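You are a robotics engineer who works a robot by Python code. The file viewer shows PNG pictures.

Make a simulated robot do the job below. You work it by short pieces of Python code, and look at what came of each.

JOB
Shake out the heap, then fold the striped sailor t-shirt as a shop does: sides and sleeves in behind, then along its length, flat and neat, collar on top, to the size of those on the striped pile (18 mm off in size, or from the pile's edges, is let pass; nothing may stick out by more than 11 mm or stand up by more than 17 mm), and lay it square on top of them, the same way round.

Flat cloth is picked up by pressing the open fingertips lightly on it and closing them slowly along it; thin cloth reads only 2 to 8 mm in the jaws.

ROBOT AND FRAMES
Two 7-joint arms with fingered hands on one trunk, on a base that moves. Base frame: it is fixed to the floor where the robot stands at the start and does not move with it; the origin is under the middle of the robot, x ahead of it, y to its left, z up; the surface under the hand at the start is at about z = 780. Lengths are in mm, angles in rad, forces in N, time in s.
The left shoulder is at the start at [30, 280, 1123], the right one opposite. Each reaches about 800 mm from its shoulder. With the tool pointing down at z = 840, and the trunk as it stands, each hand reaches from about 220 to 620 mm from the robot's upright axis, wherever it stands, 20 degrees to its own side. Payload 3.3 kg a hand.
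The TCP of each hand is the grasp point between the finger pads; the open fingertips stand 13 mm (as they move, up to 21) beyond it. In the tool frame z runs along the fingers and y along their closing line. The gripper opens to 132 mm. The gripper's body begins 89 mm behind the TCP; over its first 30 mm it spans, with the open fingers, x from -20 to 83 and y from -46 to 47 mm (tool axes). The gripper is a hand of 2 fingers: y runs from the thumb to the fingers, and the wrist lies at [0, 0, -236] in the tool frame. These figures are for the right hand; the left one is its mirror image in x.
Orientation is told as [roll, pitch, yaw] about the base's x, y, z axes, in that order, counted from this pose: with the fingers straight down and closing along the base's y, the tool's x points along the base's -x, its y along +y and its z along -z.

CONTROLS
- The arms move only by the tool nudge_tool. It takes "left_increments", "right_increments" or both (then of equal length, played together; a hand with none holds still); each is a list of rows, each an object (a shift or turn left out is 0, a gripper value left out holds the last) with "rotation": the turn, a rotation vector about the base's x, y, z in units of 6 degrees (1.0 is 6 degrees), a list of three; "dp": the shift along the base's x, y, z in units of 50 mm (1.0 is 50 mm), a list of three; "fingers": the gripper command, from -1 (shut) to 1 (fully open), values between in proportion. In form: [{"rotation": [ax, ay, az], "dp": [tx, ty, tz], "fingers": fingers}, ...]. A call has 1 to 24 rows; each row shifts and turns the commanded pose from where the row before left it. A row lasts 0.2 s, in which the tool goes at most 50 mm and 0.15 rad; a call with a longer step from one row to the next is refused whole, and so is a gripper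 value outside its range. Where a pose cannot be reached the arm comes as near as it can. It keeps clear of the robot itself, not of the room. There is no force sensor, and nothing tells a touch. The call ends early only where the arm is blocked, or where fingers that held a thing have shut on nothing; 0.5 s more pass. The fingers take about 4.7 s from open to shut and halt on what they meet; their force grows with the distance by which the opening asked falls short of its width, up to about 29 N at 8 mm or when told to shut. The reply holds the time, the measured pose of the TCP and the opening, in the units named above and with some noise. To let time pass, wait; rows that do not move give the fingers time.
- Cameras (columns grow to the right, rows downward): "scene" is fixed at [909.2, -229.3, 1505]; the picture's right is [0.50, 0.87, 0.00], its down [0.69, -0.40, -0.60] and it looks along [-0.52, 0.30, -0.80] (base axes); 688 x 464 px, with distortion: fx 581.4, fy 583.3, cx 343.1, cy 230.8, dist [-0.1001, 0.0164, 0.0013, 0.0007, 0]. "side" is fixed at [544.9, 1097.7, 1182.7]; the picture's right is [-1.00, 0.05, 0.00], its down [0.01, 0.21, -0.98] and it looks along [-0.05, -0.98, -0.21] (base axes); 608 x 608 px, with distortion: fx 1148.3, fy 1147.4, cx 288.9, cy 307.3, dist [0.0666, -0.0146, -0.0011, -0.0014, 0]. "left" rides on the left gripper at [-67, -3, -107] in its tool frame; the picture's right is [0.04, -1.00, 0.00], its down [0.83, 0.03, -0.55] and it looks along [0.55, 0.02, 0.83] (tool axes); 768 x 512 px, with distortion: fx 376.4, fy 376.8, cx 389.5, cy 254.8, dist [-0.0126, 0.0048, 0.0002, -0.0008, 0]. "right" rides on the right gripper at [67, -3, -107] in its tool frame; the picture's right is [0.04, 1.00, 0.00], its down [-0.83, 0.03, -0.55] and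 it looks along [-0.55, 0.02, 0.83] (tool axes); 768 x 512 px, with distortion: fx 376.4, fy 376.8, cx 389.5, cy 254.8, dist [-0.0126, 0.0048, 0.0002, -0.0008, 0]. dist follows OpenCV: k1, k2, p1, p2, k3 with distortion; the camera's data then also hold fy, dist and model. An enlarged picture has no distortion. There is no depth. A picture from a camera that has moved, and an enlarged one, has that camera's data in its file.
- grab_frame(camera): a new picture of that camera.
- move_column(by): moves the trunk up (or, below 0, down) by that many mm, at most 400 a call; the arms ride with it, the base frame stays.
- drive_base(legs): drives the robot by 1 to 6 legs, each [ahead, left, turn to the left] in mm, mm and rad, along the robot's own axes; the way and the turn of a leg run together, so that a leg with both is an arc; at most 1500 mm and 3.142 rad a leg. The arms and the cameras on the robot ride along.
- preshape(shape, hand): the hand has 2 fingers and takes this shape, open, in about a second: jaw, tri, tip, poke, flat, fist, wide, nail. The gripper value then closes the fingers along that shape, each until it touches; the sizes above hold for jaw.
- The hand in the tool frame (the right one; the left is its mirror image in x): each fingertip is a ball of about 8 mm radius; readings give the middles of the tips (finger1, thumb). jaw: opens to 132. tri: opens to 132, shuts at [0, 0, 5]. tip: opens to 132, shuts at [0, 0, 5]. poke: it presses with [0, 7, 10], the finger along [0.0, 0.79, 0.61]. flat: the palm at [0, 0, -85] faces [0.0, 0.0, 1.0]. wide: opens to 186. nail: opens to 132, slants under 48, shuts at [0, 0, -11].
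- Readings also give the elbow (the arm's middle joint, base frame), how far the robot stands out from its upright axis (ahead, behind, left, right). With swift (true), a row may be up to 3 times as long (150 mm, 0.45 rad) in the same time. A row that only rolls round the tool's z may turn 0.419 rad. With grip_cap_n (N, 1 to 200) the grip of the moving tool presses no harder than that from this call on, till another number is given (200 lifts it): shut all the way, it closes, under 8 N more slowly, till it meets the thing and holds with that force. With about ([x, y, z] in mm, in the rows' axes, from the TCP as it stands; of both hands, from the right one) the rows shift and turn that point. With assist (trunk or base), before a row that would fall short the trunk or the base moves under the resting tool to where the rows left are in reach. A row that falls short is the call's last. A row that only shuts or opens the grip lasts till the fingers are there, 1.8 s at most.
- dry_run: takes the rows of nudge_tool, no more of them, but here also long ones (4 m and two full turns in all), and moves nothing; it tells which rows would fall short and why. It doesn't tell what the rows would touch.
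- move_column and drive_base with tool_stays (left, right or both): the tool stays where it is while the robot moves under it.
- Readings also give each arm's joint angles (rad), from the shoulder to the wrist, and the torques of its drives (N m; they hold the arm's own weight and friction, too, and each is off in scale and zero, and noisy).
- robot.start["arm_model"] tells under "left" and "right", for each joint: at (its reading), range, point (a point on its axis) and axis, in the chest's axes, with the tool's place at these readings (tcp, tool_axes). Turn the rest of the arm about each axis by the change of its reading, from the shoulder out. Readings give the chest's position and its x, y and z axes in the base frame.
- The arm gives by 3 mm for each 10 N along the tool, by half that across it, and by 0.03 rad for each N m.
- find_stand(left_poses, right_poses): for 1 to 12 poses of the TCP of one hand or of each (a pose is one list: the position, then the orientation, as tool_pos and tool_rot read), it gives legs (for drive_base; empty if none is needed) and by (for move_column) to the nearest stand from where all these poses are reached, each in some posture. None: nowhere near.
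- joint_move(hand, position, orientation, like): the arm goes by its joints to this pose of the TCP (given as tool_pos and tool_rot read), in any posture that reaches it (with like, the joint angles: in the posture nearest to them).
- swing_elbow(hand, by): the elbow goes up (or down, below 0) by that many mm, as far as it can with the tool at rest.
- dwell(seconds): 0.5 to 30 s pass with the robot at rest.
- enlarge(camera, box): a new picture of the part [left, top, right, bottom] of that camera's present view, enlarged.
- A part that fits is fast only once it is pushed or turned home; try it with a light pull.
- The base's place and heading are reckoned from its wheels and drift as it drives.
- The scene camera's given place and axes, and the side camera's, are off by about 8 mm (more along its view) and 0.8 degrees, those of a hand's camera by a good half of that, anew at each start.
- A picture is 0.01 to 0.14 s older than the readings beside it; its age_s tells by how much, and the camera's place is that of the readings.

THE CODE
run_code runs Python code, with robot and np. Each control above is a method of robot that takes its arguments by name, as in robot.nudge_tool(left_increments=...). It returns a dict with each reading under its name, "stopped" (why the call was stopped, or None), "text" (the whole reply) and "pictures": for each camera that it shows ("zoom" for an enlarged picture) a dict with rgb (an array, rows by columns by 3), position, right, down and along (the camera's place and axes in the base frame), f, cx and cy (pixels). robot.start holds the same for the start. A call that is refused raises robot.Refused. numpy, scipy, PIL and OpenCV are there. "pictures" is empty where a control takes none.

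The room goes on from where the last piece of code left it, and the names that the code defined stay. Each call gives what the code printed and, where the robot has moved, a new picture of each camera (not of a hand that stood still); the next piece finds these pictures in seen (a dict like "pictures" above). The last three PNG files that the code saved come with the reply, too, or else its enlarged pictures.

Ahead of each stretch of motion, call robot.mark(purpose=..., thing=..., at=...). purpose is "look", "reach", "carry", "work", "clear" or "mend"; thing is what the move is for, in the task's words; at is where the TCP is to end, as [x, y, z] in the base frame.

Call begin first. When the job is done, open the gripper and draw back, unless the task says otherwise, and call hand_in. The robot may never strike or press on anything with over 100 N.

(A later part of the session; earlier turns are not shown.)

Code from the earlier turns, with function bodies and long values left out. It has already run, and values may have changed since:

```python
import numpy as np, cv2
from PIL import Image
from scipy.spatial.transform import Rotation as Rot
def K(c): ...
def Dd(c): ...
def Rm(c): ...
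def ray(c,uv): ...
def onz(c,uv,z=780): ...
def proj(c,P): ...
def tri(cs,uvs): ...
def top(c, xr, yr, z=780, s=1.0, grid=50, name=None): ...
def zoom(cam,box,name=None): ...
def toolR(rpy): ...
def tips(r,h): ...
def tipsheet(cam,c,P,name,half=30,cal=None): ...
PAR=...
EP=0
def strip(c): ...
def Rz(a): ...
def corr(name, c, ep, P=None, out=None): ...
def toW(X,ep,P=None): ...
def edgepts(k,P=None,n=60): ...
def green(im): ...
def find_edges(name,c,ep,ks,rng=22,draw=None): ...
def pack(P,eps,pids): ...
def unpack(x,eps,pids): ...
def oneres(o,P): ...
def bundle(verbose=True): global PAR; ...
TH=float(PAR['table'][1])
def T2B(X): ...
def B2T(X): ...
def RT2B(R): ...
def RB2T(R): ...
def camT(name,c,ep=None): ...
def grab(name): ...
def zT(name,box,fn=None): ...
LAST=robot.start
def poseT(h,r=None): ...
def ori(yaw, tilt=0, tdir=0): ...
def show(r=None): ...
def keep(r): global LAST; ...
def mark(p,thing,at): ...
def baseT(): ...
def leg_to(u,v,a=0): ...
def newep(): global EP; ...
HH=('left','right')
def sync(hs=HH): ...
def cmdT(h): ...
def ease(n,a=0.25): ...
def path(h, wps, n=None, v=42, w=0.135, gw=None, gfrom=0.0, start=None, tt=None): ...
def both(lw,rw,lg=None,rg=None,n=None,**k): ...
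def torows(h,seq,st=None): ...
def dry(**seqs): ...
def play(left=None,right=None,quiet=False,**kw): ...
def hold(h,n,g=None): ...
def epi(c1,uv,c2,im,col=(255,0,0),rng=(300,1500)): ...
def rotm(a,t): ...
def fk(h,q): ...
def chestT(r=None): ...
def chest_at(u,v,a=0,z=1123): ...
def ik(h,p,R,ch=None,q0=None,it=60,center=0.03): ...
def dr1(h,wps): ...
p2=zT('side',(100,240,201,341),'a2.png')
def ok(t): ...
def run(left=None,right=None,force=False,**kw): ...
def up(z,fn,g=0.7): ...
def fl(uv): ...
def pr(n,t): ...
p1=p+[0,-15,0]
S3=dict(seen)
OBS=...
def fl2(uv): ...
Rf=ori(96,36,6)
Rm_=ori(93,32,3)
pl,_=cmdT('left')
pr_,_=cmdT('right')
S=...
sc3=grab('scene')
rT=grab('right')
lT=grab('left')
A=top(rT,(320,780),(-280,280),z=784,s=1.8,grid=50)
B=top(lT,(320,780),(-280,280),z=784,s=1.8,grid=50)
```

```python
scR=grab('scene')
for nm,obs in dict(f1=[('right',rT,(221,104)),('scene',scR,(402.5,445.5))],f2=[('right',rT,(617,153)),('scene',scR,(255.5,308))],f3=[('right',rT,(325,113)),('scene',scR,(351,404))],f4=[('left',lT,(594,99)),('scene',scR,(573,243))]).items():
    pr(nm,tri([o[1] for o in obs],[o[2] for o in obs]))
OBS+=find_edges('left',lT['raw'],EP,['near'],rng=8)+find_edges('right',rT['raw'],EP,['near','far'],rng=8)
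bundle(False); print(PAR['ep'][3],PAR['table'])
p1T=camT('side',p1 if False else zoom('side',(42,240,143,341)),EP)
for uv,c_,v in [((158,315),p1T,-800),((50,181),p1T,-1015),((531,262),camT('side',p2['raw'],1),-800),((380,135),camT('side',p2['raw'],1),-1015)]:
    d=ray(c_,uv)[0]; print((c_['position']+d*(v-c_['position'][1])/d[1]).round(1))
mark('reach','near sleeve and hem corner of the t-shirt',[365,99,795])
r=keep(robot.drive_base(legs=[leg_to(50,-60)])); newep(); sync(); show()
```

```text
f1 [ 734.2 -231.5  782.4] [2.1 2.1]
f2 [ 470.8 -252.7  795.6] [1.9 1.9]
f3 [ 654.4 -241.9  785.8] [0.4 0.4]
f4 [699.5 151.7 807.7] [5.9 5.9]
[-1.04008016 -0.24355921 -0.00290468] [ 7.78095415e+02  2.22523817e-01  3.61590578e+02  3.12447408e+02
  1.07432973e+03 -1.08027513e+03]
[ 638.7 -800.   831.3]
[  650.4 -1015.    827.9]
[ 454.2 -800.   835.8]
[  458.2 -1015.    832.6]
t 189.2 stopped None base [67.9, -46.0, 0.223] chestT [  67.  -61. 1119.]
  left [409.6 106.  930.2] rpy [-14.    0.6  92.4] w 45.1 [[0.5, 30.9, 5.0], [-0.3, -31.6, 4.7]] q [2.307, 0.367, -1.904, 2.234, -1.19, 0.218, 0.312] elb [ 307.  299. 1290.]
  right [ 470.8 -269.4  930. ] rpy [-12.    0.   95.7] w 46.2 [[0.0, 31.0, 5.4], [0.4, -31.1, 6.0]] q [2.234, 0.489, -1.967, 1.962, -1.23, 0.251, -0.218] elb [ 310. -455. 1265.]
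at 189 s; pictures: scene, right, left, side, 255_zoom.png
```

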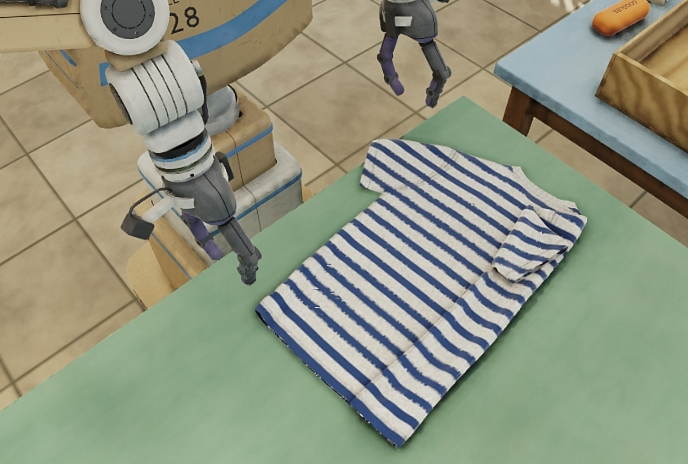

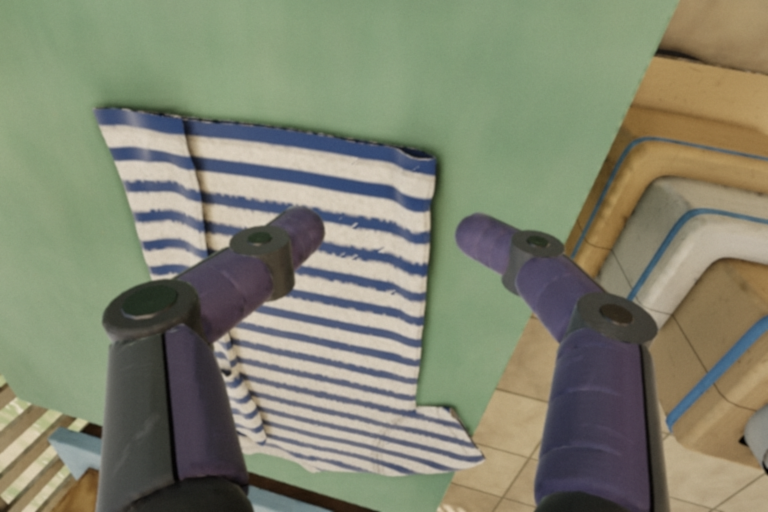

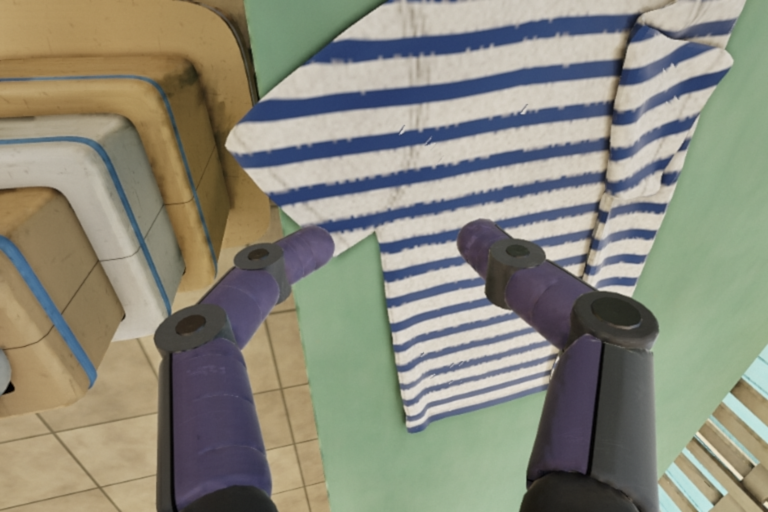

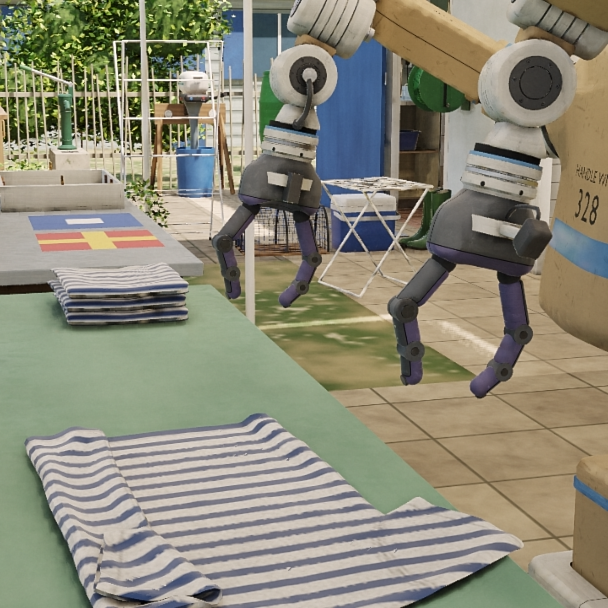

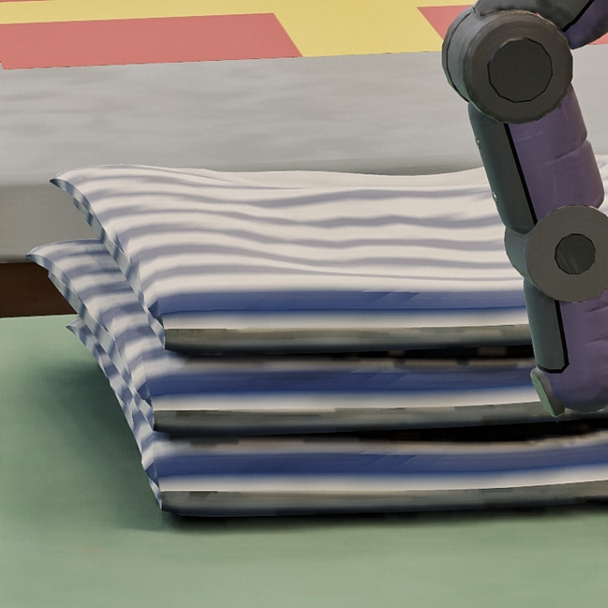

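```python
r4=grab('right'); l4=grab('left'); s4=grab('scene')
def addpt(i,obs,s=1.2):
    for cam,c,uv in obs: OBS.append(dict(t='pt',id=i,cam=cam,c=strip(c['raw']),ep=c['ep'],uv=np.array(uv,float),s=s))
def sub(c,uv,w=4):
    return uv
addpt('f1',[('right',rT,(221,104)),('scene',scR,(402.5,445.5)),('right',r4,(96,109))])
addpt('f3',[('right',rT,(325,113)),('scene',scR,(351,404)),('right',r4,(183,120))])
addpt('f5',[('left',lT,(54,197)),('left',l4,(225,144)),('scene',scR,(372.5,140.5)),('right',r4,(485,458)),('side',camT('side',S3['side'])|dict(raw=S3['side'],ep=3),(523,546))])
addpt('f6',[('left',l4,(376,232)),('scene',scR,(381.5,193)),('right',r4,(416,407))])
OBS+=find_edges('left',l4['raw'],EP,['near'],rng=10)+find_edges('right',r4['raw'],EP,['near'],rng=10)
bundle(False); print(PAR['ep'],PAR['table']); print({k:(v@Rz(TH)).round(1) for k,v in PAR['pts'].items()})
print([(o['cam'],o['id'],round(float(np.linalg.norm(oneres(o,PAR))),1)) for o in OBS if o['t']=='pt'][-16:])
r4=grab('right'); l4=grab('left'); s4=grab('scene'); show()
A=top(r4,(320,780),(-280,-100),z=784,s=2,grid=20); B=top(l4,(320,780),(20,200),z=782,s=2,grid=20)
Image.fromarray(np.hstack([B,A])).save('a1.png')
top(s4,(320,780),(-280,280),z=786,s=2,grid=20,name='a2.png')
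```

```text
{0: array([0., 0., 0.]), 1: array([-0.7198436 ,  0.70835286, -0.00122306]), 2: array([-0.67829237,  0.52985299, -0.00127017]), 3: array([-0.63674129,  0.35135147, -0.00131729]), 4: array([-4.18363266e-01,  1.34218967e+00, -1.16581972e-03])} [ 7.77796533e+02  2.23854333e-01  3.61782232e+02  3.12645459e+02
  1.07485594e+03 -1.08096688e+03]
{'c3': array([662. , 237. , 786.7]), 'f1': array([ 733.4, -231.5,  784.5]), 'f3': array([ 654.1, -240.7,  788.4]), 'f5': array([334.3, 104.1, 772. ]), 'f6': array([432.7,  28.9, 781.7]), 'h0': array([434.8,  51.9, 789.1]), 'h1': array([458.8, 107.1, 782.6])}
[('scene', 'c3', 0.1), ('left', 'c3', 0.1), ('right', 'f1', 1.6), ('scene', 'f1', 1.8), ('right', 'f1', 0.6), ('right', 'f3', 1.6), ('scene', 'f3', 0.9), ('right', 'f3', 1.5), ('left', 'f5', 0.9), ('left', 'f5', 0.4), ('scene', 'f5', 1.6), ('right', 'f5', 0.2), ('side', 'f5', 0.4), ('left', 'f6', 0.7), ('scene', 'f6', 0.2), ('right', 'f6', 0.8)]
t 189.2 stopped None base [67.9, -46.0, 0.223] chestT [  69.  -59. 1119.]
  left [410.4 108.1 930.2] rpy [-14.    0.6  92.5] w 45.1 [[0.5, 30.9, 5.0], [-0.3, -31.6, 4.7]] q [2.307, 0.367, -1.904, 2.234, -1.19, 0.218, 0.312] elb [ 308.  301. 1290.]
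  right [ 472.2 -267.2  930. ] rpy [-12.    0.   95.8] w 46.2 [[0.0, 31.0, 5.4], [0.4, -31.1, 6.0]] q [2.234, 0.489, -1.967, 1.962, -1.23, 0.251, -0.218] elb [ 311. -453. 1265.]
at 189 s; pictures: a1.png, a2.png
```

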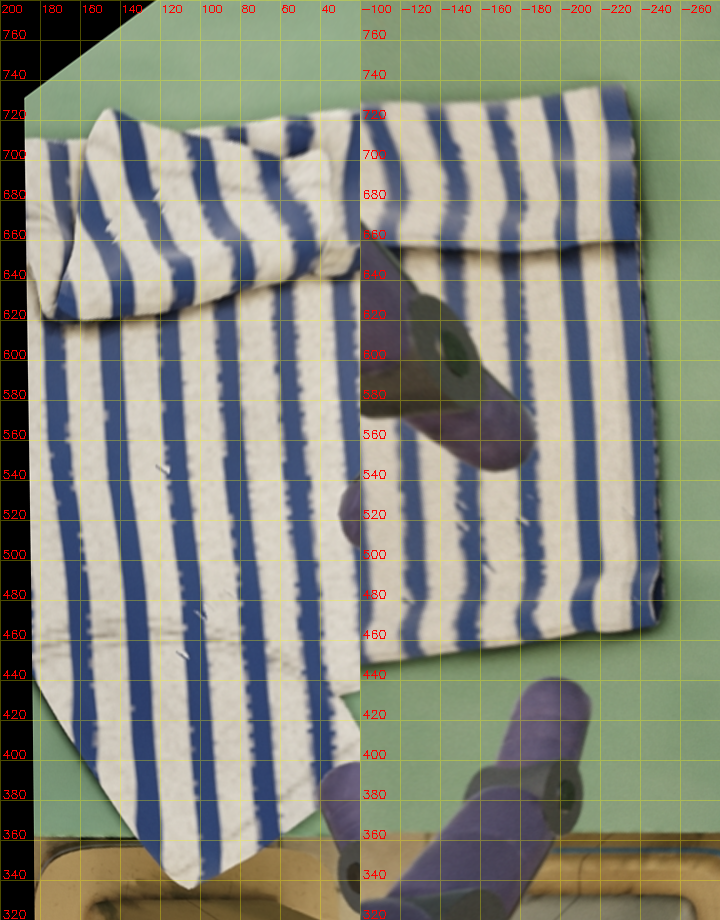

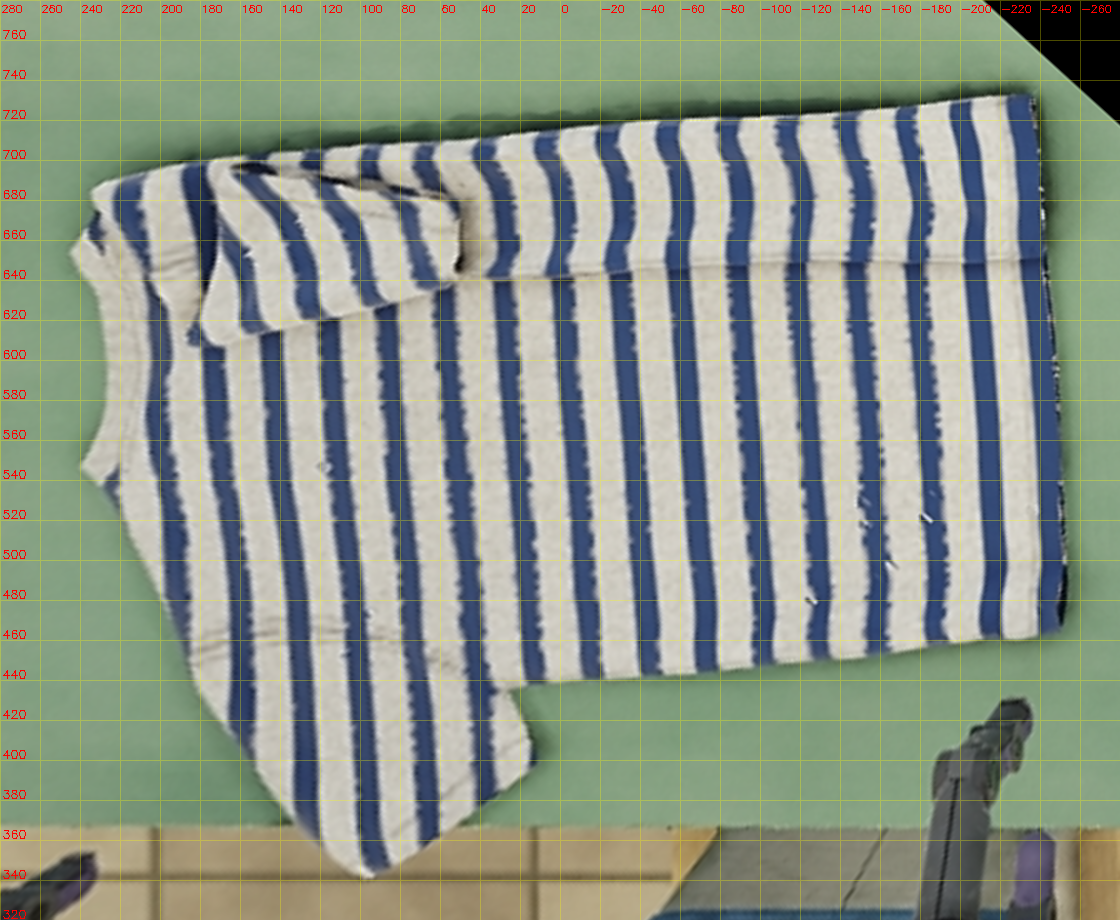

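```python
def ori2(head,fwd,side=0):
    # closing line along the heading (finger1 on the near side); side>0: fingers lean to the right of it; fwd>0: near finger lower
    return Rz(np.radians(head))@Rot.from_rotvec([0,-np.radians(fwd),0]).as_matrix()@Rot.from_rotvec([-np.radians(side),0,0]).as_matrix()@ori(90)
def tcp_from_far(Pf,R,opening):
    # TCP that puts the thumb's ball at Pf
    return np.array(Pf,float)+R[:,1]*(opening/2+8)-R[:,2]*5
PfL=np.array([376,106,788.5]); PfR=np.array([489,-231,789.0]); SL=25
closeL=[(42,24),(36.5,25),(31,25),(25.5,23),(20,18),(14.5,11),(12,4),(6,1),(0,0)]
closeR=[(24,2),(24,2),(24,2),(24,2),(20,2),(14.5,2),(12,1),(6,1),(0,0)]
CL=[(tcp_from_far(PfL,ori2(4,t,SL),o),ori2(4,t,SL),(o if o>=12 else 0)) for o,t in closeL]
CR=[(tcp_from_far(PfR,ori2(4.5,t,-8),o),ori2(4.5,t,-8),(o if o>=12 else 0)) for o,t in closeR]
for p,R,o in CL: print((p+R[:,1]*(o/2+8)+R[:,2]*5).round(1),end=' ')
A=both([(CL[0][0]+[2,0,45],CL[0][1]),(CL[0][0],CL[0][1])],[(CR[0][0]+[0,0,45],CR[0][1]),(CR[0][0],CR[0][1])],lg=42,rg=24,v=20)
el=np.array([0.997,0.078,0]); FL=np.array([519.5,117,0]); FR=np.array([546.5,-226.5,0])
def arc(F,r0,r1,hmax,z0,z1,t0,t1,side,n):
    out=[]
    for s in ease(n):
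        th=np.pi*s; rr=r0+(r1-r0)*s
        out.append((F-el*rr*np.cos(th)+[0,0,z0+(z1-z0)*s+hmax*np.sin(th)],ori2(4.3,t0+(t1-t0)*s,side),None))
    return out
FLs=arc(FL,152,126,105,793,818,0,22,SL,16); FRs=arc(FR,66,46,40,794,808,0,10,-8,16)
print('\n',len(A['left']),dry(left=A['left']+CL,right=A['right']+CR)[:500])
print(dry(left=A['left'][::3]+CL[::3]+FLs,right=A['right'][::3]+CR[::3]+FRs)[:500])
```

```text
[323.1 102.3 764.9] [328.5 102.7 766.3] [333.5 103.  768.6] [337.9 103.3 772.3] [341.8 103.6 777.4] [346.1 103.9 782.7] [348.1 104.1 786.5] [357.  104.7 788.2] [360.  104.9 788.5] 
 10 left hand would fall short: row 4, 5, 6, 7 (row 4: joint 4 at its end (1 is at the shoulder); short by 17.0 mm and 0.07 rad; another posture of the arm reaches the last pose; with assist the robot looks for a place from which the rows are in reach)
left fingertips at the last pose, as now bent (base frame): [[305.0, 175.0, 788.0], [366.0, 193.0, 789.0]]
right fingertips at the last pose, as now bent (base frame): [[491.0, -129.0, 789.0], [551.0, -110.0, 789.0]]
left hand would fall short: row 2, 3, 4, 5, 6, 7 (row 2: joint 4 at its end (1 is at the shoulder); short by 16.0 mm and 0.052 rad; another posture of the arm reaches the last pose; with assist the robot looks for a place from which the rows are in reach)
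left fingertips at the last pose, as now bent (base frame): [[575.0, 256.0, 802.0], [631.0, 274.0, 826.0]]
right fingertips at the last pose, as now bent (base frame): [[599.0, -94.0, 798.0], [658.0, -76.0, 809.0]]
at 189 s; pictures: scene, side
```

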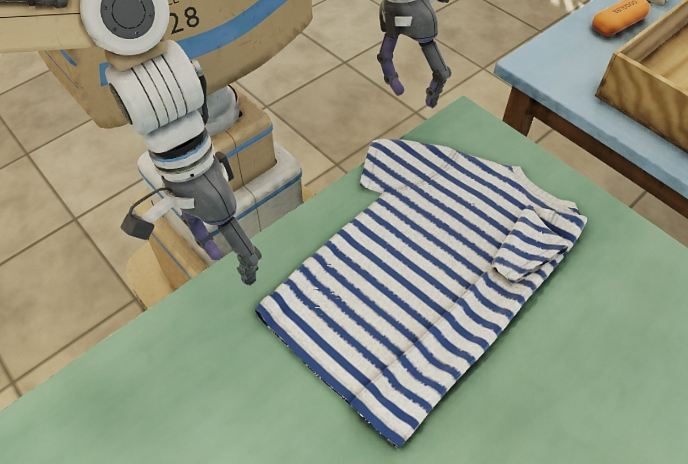

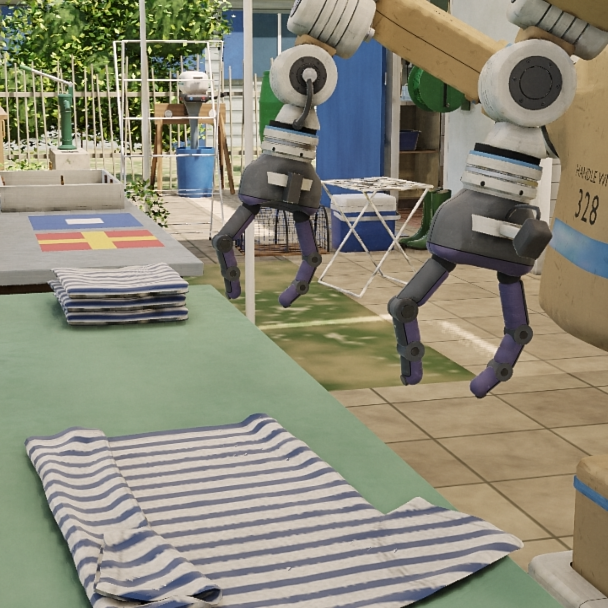

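```python
for SL in (32,40):
    CL=[(tcp_from_far(PfL,ori2(4,t,SL),o),ori2(4,t,SL),(o if o>=12 else 0)) for o,t in closeL]
    A=both([(CL[0][0]+[6,0,45],ori2(4,15,SL)),(CL[0][0],CL[0][1])],[(CR[0][0]+[0,0,45],CR[0][1]),(CR[0][0],CR[0][1])],lg=42,rg=24,v=20)
    FLs=arc(FL,152,126,105,793,818,0,22,SL,16)
    print(SL,len(A['left']),dry(left=A['left']+CL,right=A['right']+CR)[:200])
    print(dry(left=A['left'][::3]+CL[::3]+FLs,right=A['right'][::3]+CR[::3]+FRs)[:200])
```

```text
32 10 left hand would fall short: row 5, 7, 8, 9 (row 5: joint 4 at its end (1 is at the shoulder); short by 16.0 mm and 0.07 rad; another posture of the arm reaches the last pose; with assist the robot loo
left hand would fall short: row 3 (row 3: joint 3, 4 at its end (1 is at the shoulder); short by 39.0 mm and 0.175 rad; another posture of the arm reaches the last pose; with assist the robot looks fo
40 10 every row is in reach
left fingertips at the last pose, as now bent (base frame): [[305.0, 175.0, 788.0], [366.0, 193.0, 788.0]]
right fingertips at the last pose, as now bent (base frame): [[491.0, -
every row is in reach
left fingertips at the last pose, as now bent (base frame): [[575.0, 255.0, 803.0], [631.0, 273.0, 826.0]]
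right fingertips at the last pose, as now bent (base frame): [[599.0, -
at 189 s; pictures: scene, side
```

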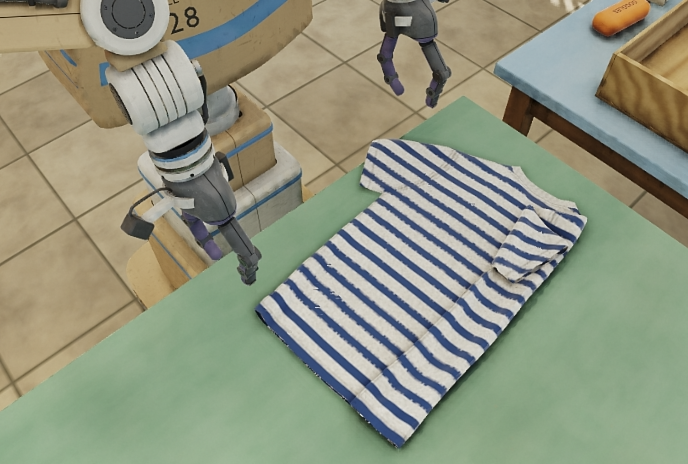

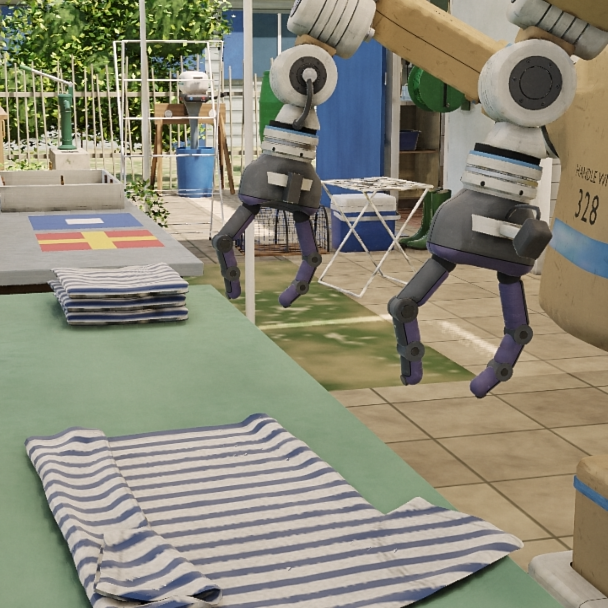

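```python
r=run(**A)
for h in HH: print(B2T(tips(LAST,h)).round(1))
a=zT('left',(230,130,560,350),'a1.png'); b=zT('right',(230,130,560,350),'a2.png'); c=zT('side',(450,470,600,608),'a3.png')
```

```text
t 191.9 stopped None base [68.0, -45.8, 0.223] chestT [  67.  -58. 1120.]
  left [347.6 108.3 781.1] rpy [-30.2  36.   75.4] w 41.8 [[0.2, 28.8, 5.4], [0.5, -30.2, 5.0]] q [1.564, 1.148, -2.354, 2.433, -0.047, -0.449, -1.052] elb [ 219.  479. 1092.]
  right [ 468.4 -232.3  795. ] rpy [-2.  -7.9 95. ] w 24.4 [[0.0, 19.7, 4.8], [-0.2, -20.6, 5.6]] q [1.864, 0.422, -2.054, 1.724, -1.018, 0.175, -0.349] elb [ 355. -435. 1173.]
  err left [-0.2  1.1  0.9]
  err right [-0.5  1.   1.7]
[[323.2 102.9 765.7]
 [376.8 106.9 790.2]]
[[ 448.9 -233.2  789.6]
 [ 489.1 -229.6  790.2]]
at 192 s; pictures: scene, right, left, side, a1.png, a2.png, a3.png
```

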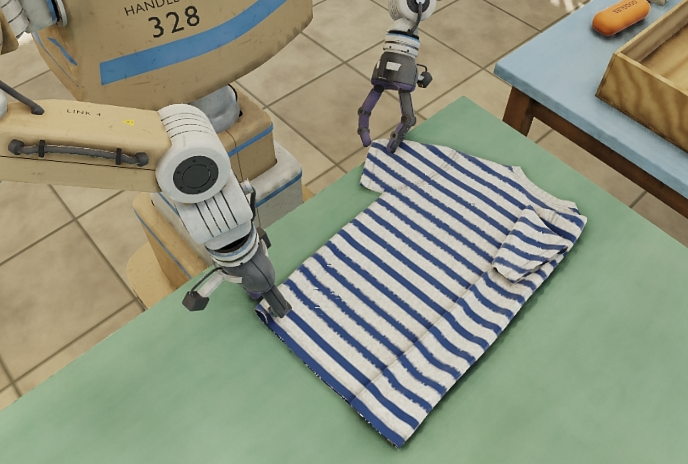

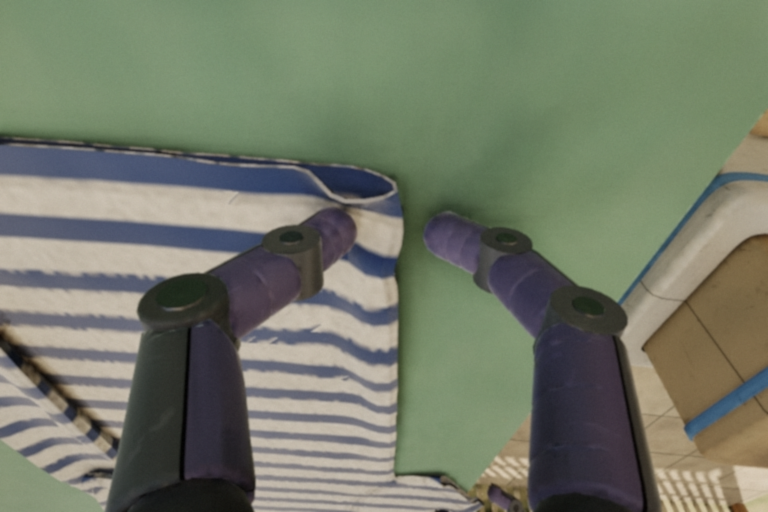

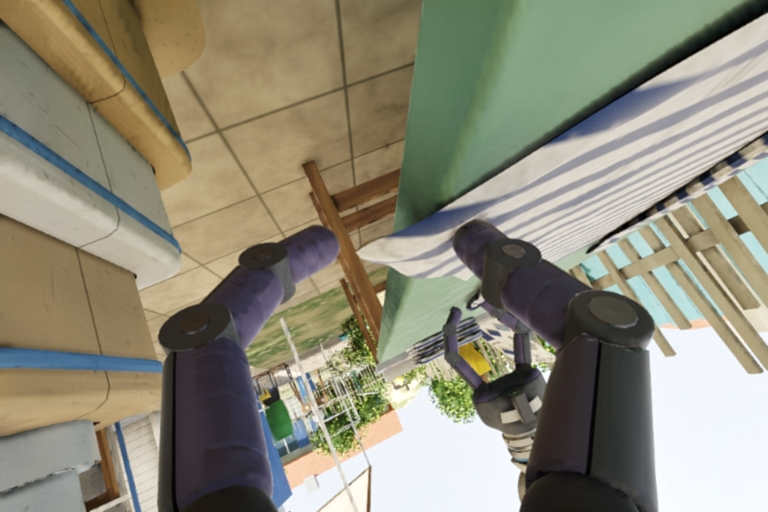

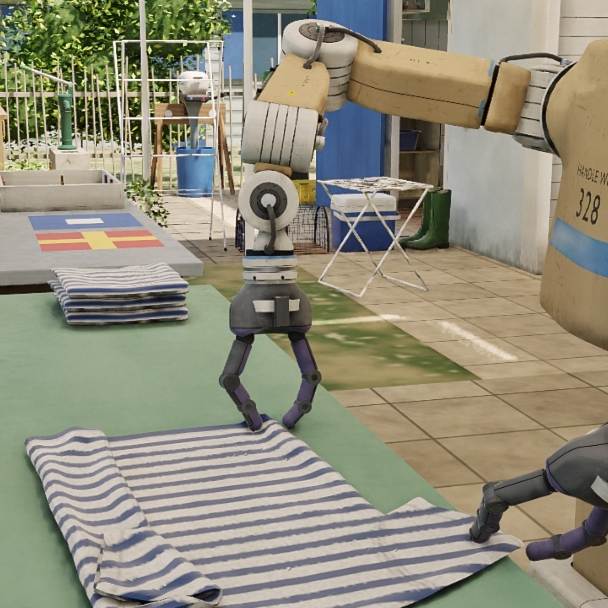

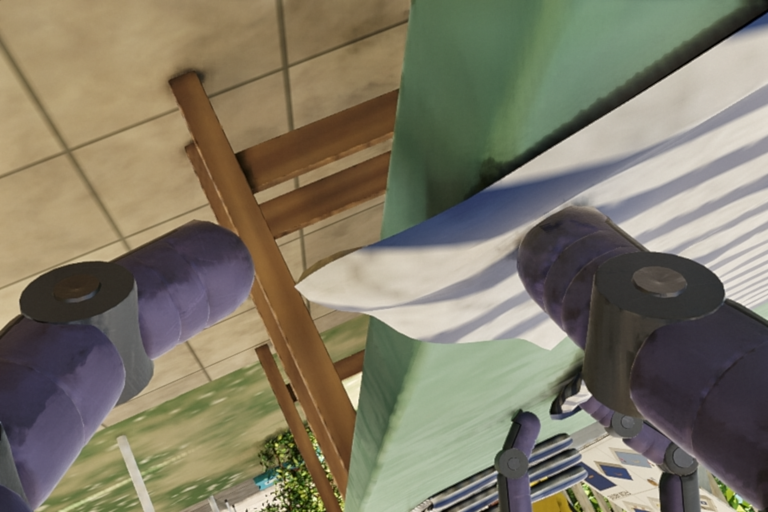

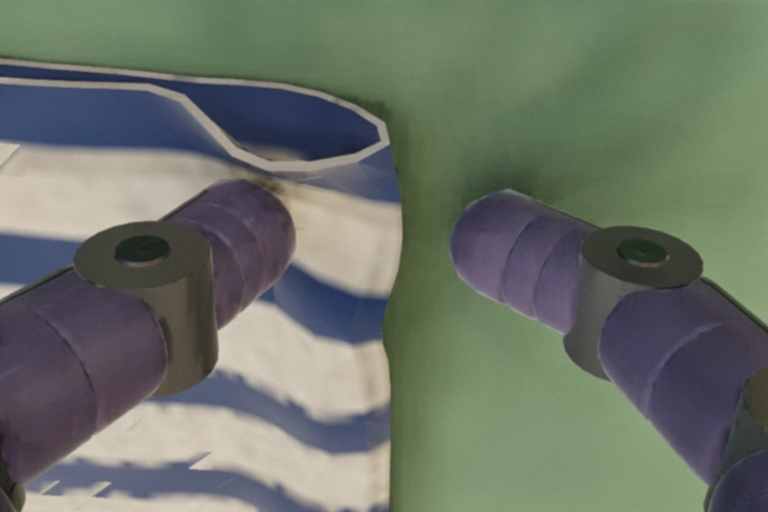

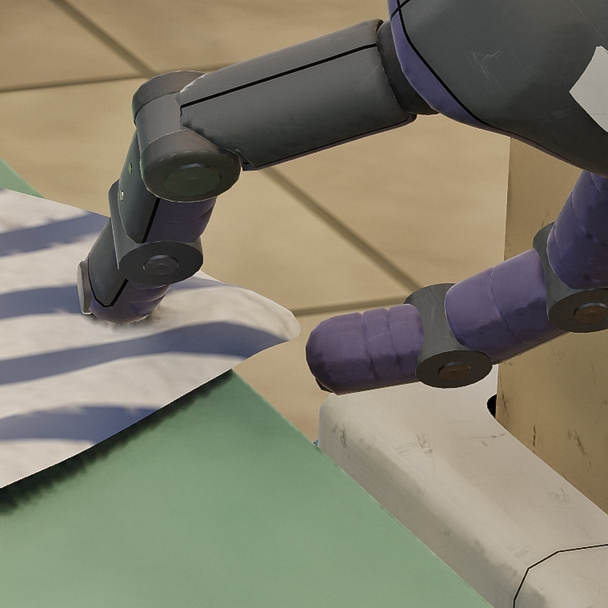

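```python
r=run(left=CL[1:]+[(CL[-1][0],CL[-1][1],None)],right=CR[1:]+[(CR[-1][0],CR[-1][1],None)])
for h in HH: print(B2T(tips(LAST,h)).round(1))
a=zT('left',(230,130,560,350),'a1.png'); b=zT('right',(230,130,560,350),'a2.png'); c=zT('side',(430,470,580,608),'a3.png')
```

```text
t 194.3 stopped None base [68.0, -45.8, 0.223] chestT [  68.  -58. 1119.]
  left [367.4 110.1 793.1] rpy [ 0.  39.8 94.3] w 12.2 [[0.0, 4.3, 0.9], [0.3, -11.5, 3.3]] q [1.688, 1.038, -2.096, 2.187, -0.531, 0.065, -0.466] elb [ 253.  460. 1116.]
  right [ 481.2 -231.6  795. ] rpy [-0.4 -7.9 94.7] w 8.5 [[-0.1, 2.2, -0.9], [-0.1, -11.0, 3.1]] q [1.859, 0.386, -2.059, 1.62, -1.028, 0.246, -0.4] elb [ 360. -425. 1171.]
  err left [-0.4  1.4  0.8]
  err right [0.1 0.7 1. ]
[[363.1 109.2 792.4]
 [379.  108.6 790.8]]
[[ 479.  -231.8  795.9]
 [ 492.1 -230.2  792. ]]
at 194 s; pictures: scene, right, left, side, a1.png, a2.png, a3.png
```

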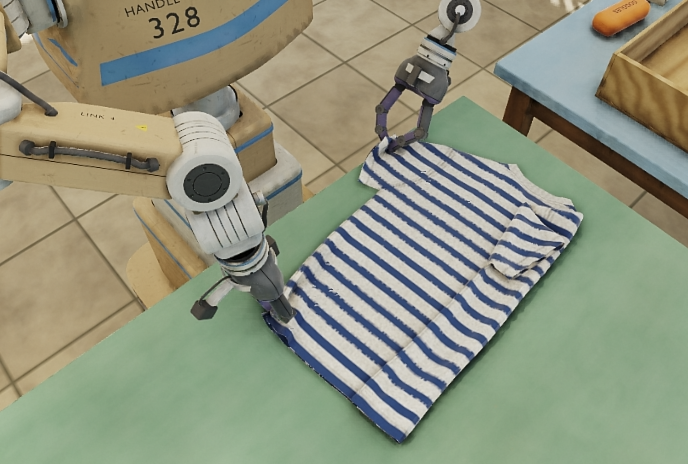

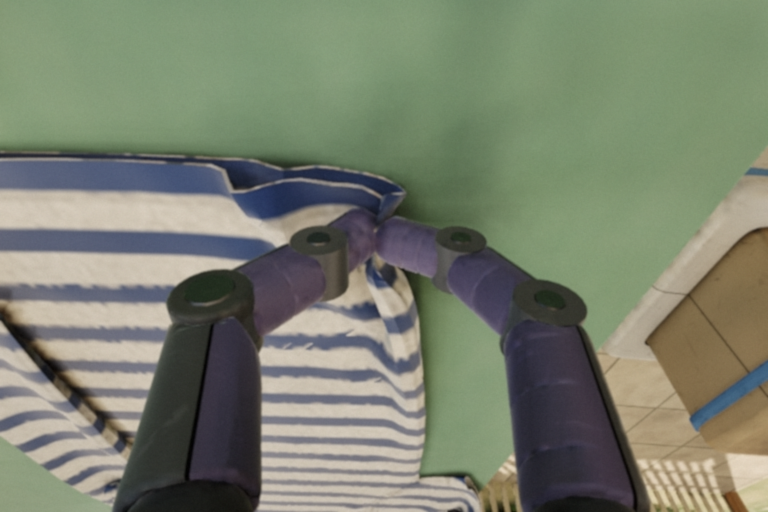

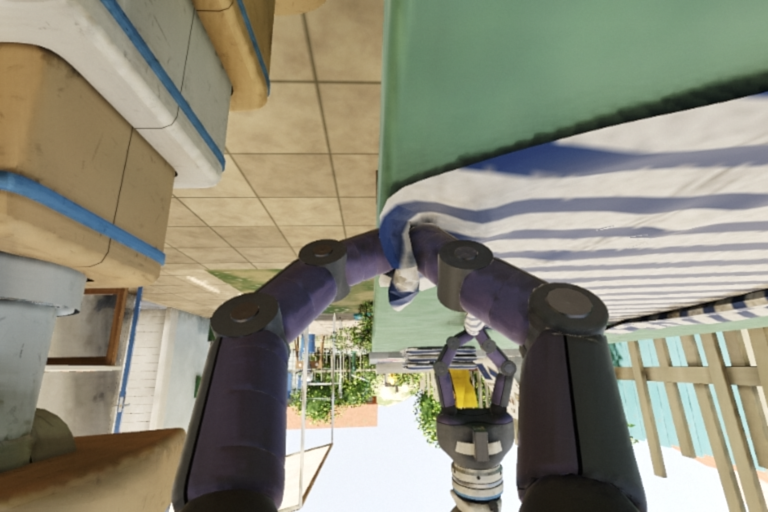

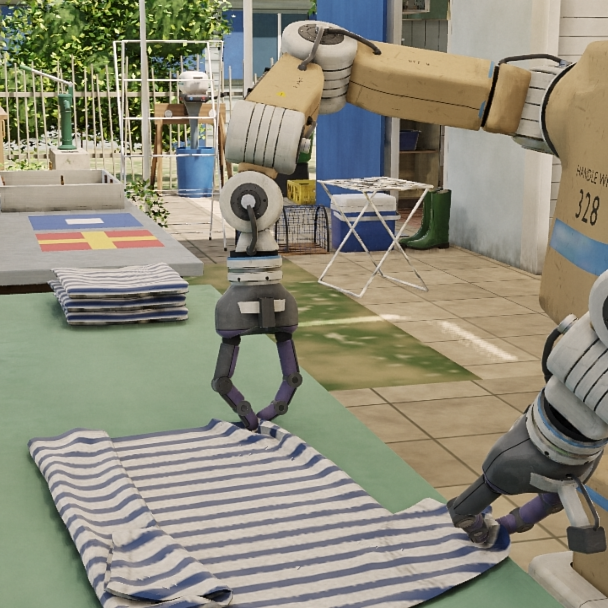

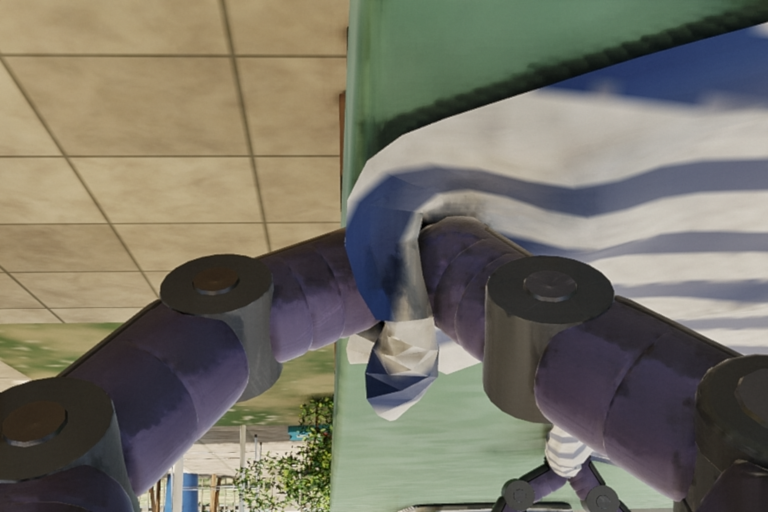

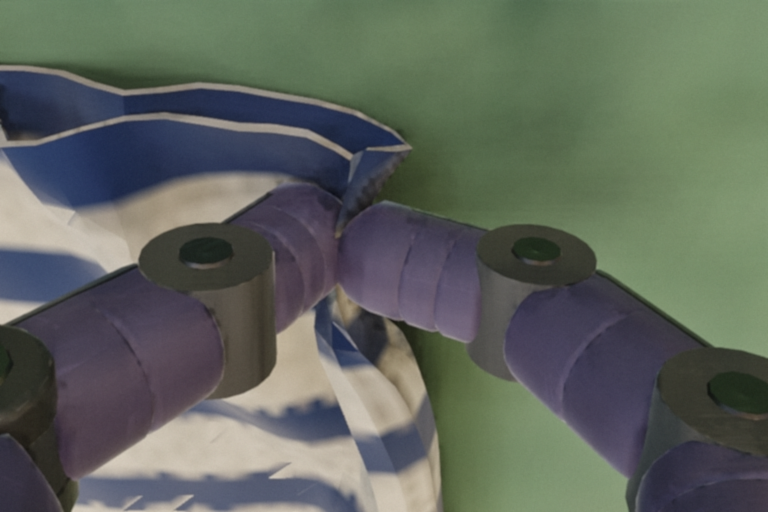

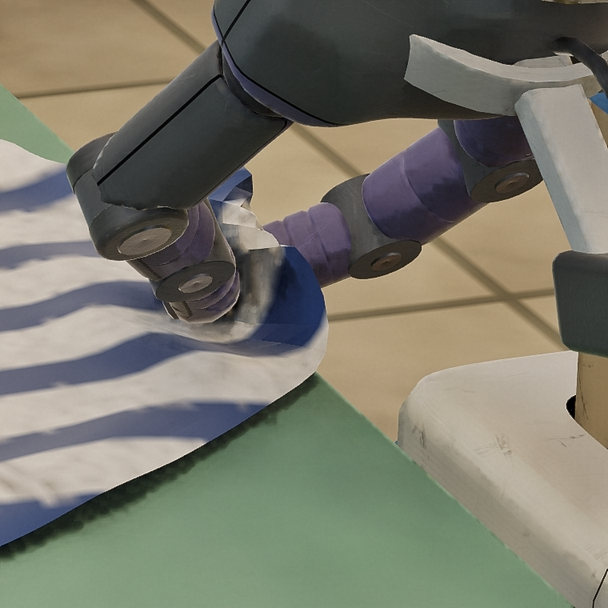

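```python
mark('work','fold the near side and sleeve in',[640,126,818])
pl,Rl=cmdT('left');pr_,Rr=cmdT('right')
S=both([(pl+[12,1,42],ori2(4,2,40))],[(pr_+[6,0,20],ori2(4.5,1,-8))],n=5)
r=run(**S)
s4=grab('scene'); top(s4,(320,780),(-280,280),z=786,s=2,grid=20,name='a1.png'); b=zT('right',(230,130,560,350),'a2.png')
```

```text
t 196.6 stopped None base [68.0, -45.8, 0.223] chestT [  69.  -58. 1119.]
  left [379.2 110.1 834.2] rpy [-2.6 39.9 92.4] w 7.0 [[0.2, 5.3, 1.9], [-0.6, -11.2, 4.0]] q [1.796, 1.068, -2.033, 2.236, -0.614, 0.11, -0.391] elb [ 245.  464. 1134.]
  right [ 486.9 -231.4  814.2] rpy [-1.  -7.8 94.8] w 8.1 [[-0.8, 1.5, 0.1], [-0.1, -11.0, 3.1]] q [1.901, 0.387, -2.044, 1.62, -1.056, 0.276, -0.4] elb [ 357. -425. 1183.]
  err left [-0.6  0.5 -0.1]
  err right [-0.2  0.9  0.2]
at 197 s; pictures: scene, right, left, side, a1.png, a2.png
```

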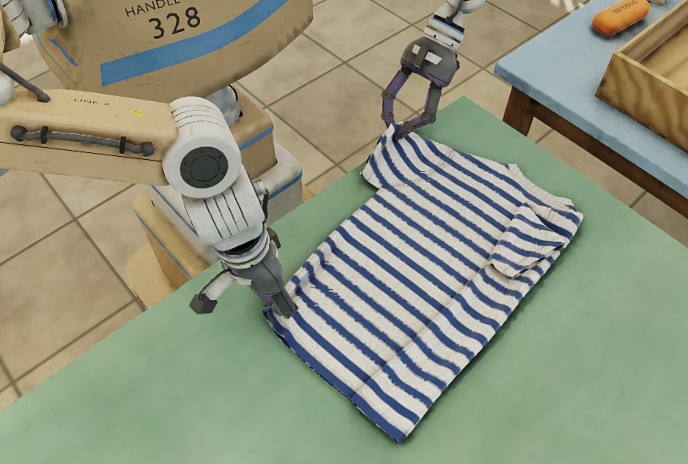

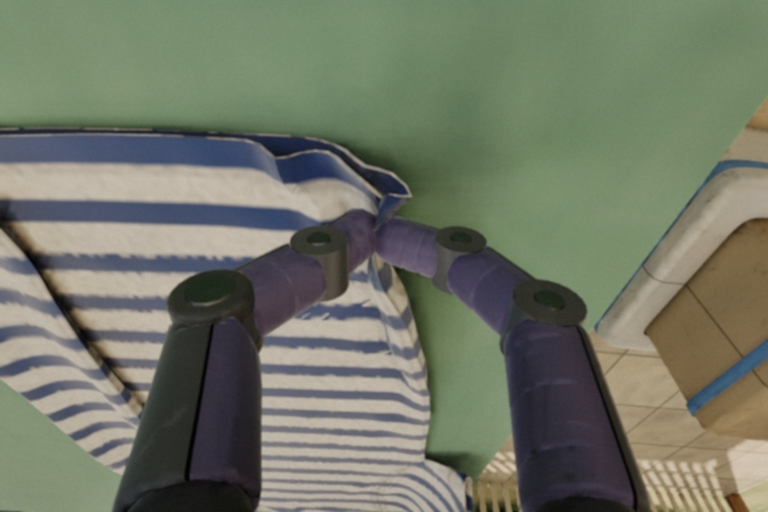

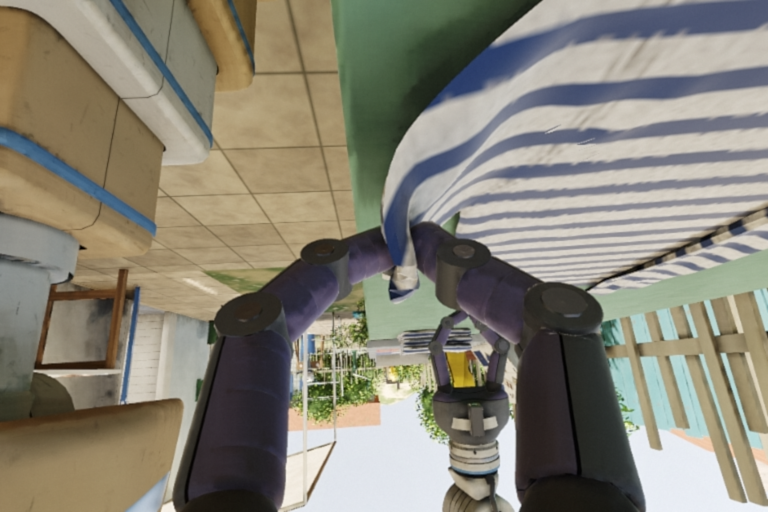

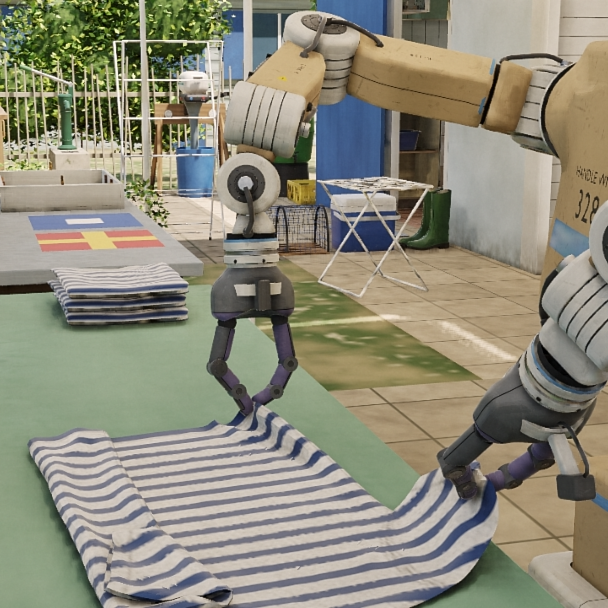

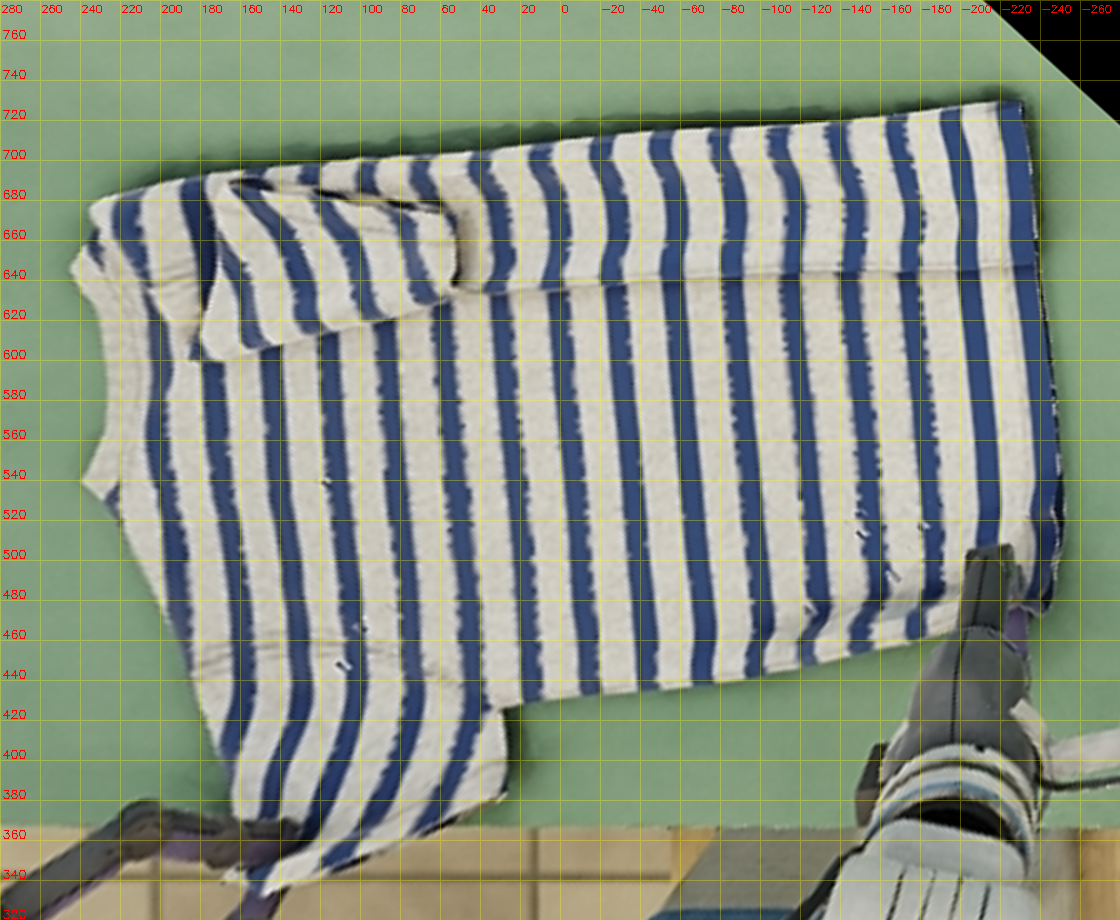

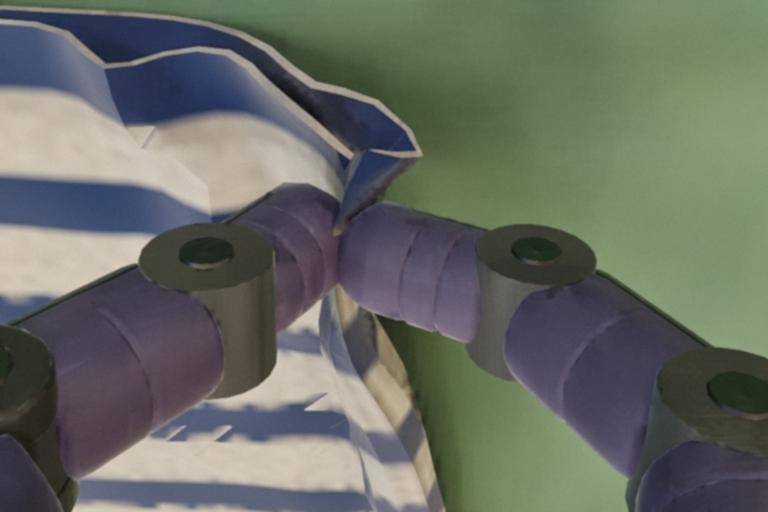

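```python
el=np.array([0.996,0.087,0]); FL=np.array([511,120.5,0]); FR=np.array([541.7,-227.5,0])
def wp(F,d,z): return F+el*d+[0,0,z]
S=dict(left=path('left',[(wp(FL,-85,885),ori2(5,4,40)),(wp(FL,0,912),ori2(5,10,40)),(wp(FL,85,878),ori2(5,17,40)),(wp(FL,130,818),ori2(5,20,40))],n=16,tt=[0,.2,.48,.76,1]),
       right=path('right',[(wp(FR,-35,836),ori2(5,2,-8)),(wp(FR,0,848),ori2(5,5,-8)),(wp(FR,38,833),ori2(5,8,-8)),(wp(FR,59,808),ori2(5,10,-8))],n=16,tt=[0,.2,.48,.76,1]))
print([round(np.linalg.norm(a[0]-b[0])) for a,b in zip(S['left'],S['right'])])
r=run(**S)
s4=grab('scene'); top(s4,(420,780),(-280,280),z=787,s=2,grid=20,name='a1.png')
```

```text
[359, 358, 357, 356, 356, 355, 355, 355, 355, 355, 355, 356, 356, 356, 356, 357]
t 200.6 stopped None base [68.0, -45.8, 0.223] chestT [  70.  -58. 1120.]
  left [640.6 132.  817.2] rpy [-25.4  37.1  79.2] w 5.9 [[0.2, 5.3, 1.9], [-0.6, -11.2, 4.0]] q [1.642, 0.59, -2.026, 1.15, -0.408, 0.478, -0.754] elb [ 340.  363. 1113.]
  right [ 600.8 -221.9  808.3] rpy [-10.3  -7.7  96.2] w 6.7 [[0.3, 0.5, 0.6], [-0.1, -11.0, 3.1]] q [1.82, 0.192, -2.126, 1.103, -0.949, 0.346, -0.644] elb [ 372. -370. 1163.]
  err left [ 0.1  0.2 -0.8]
  err right [0.3 0.5 0.3]
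at 201 s; pictures: scene, right, left, side, a1.png
```

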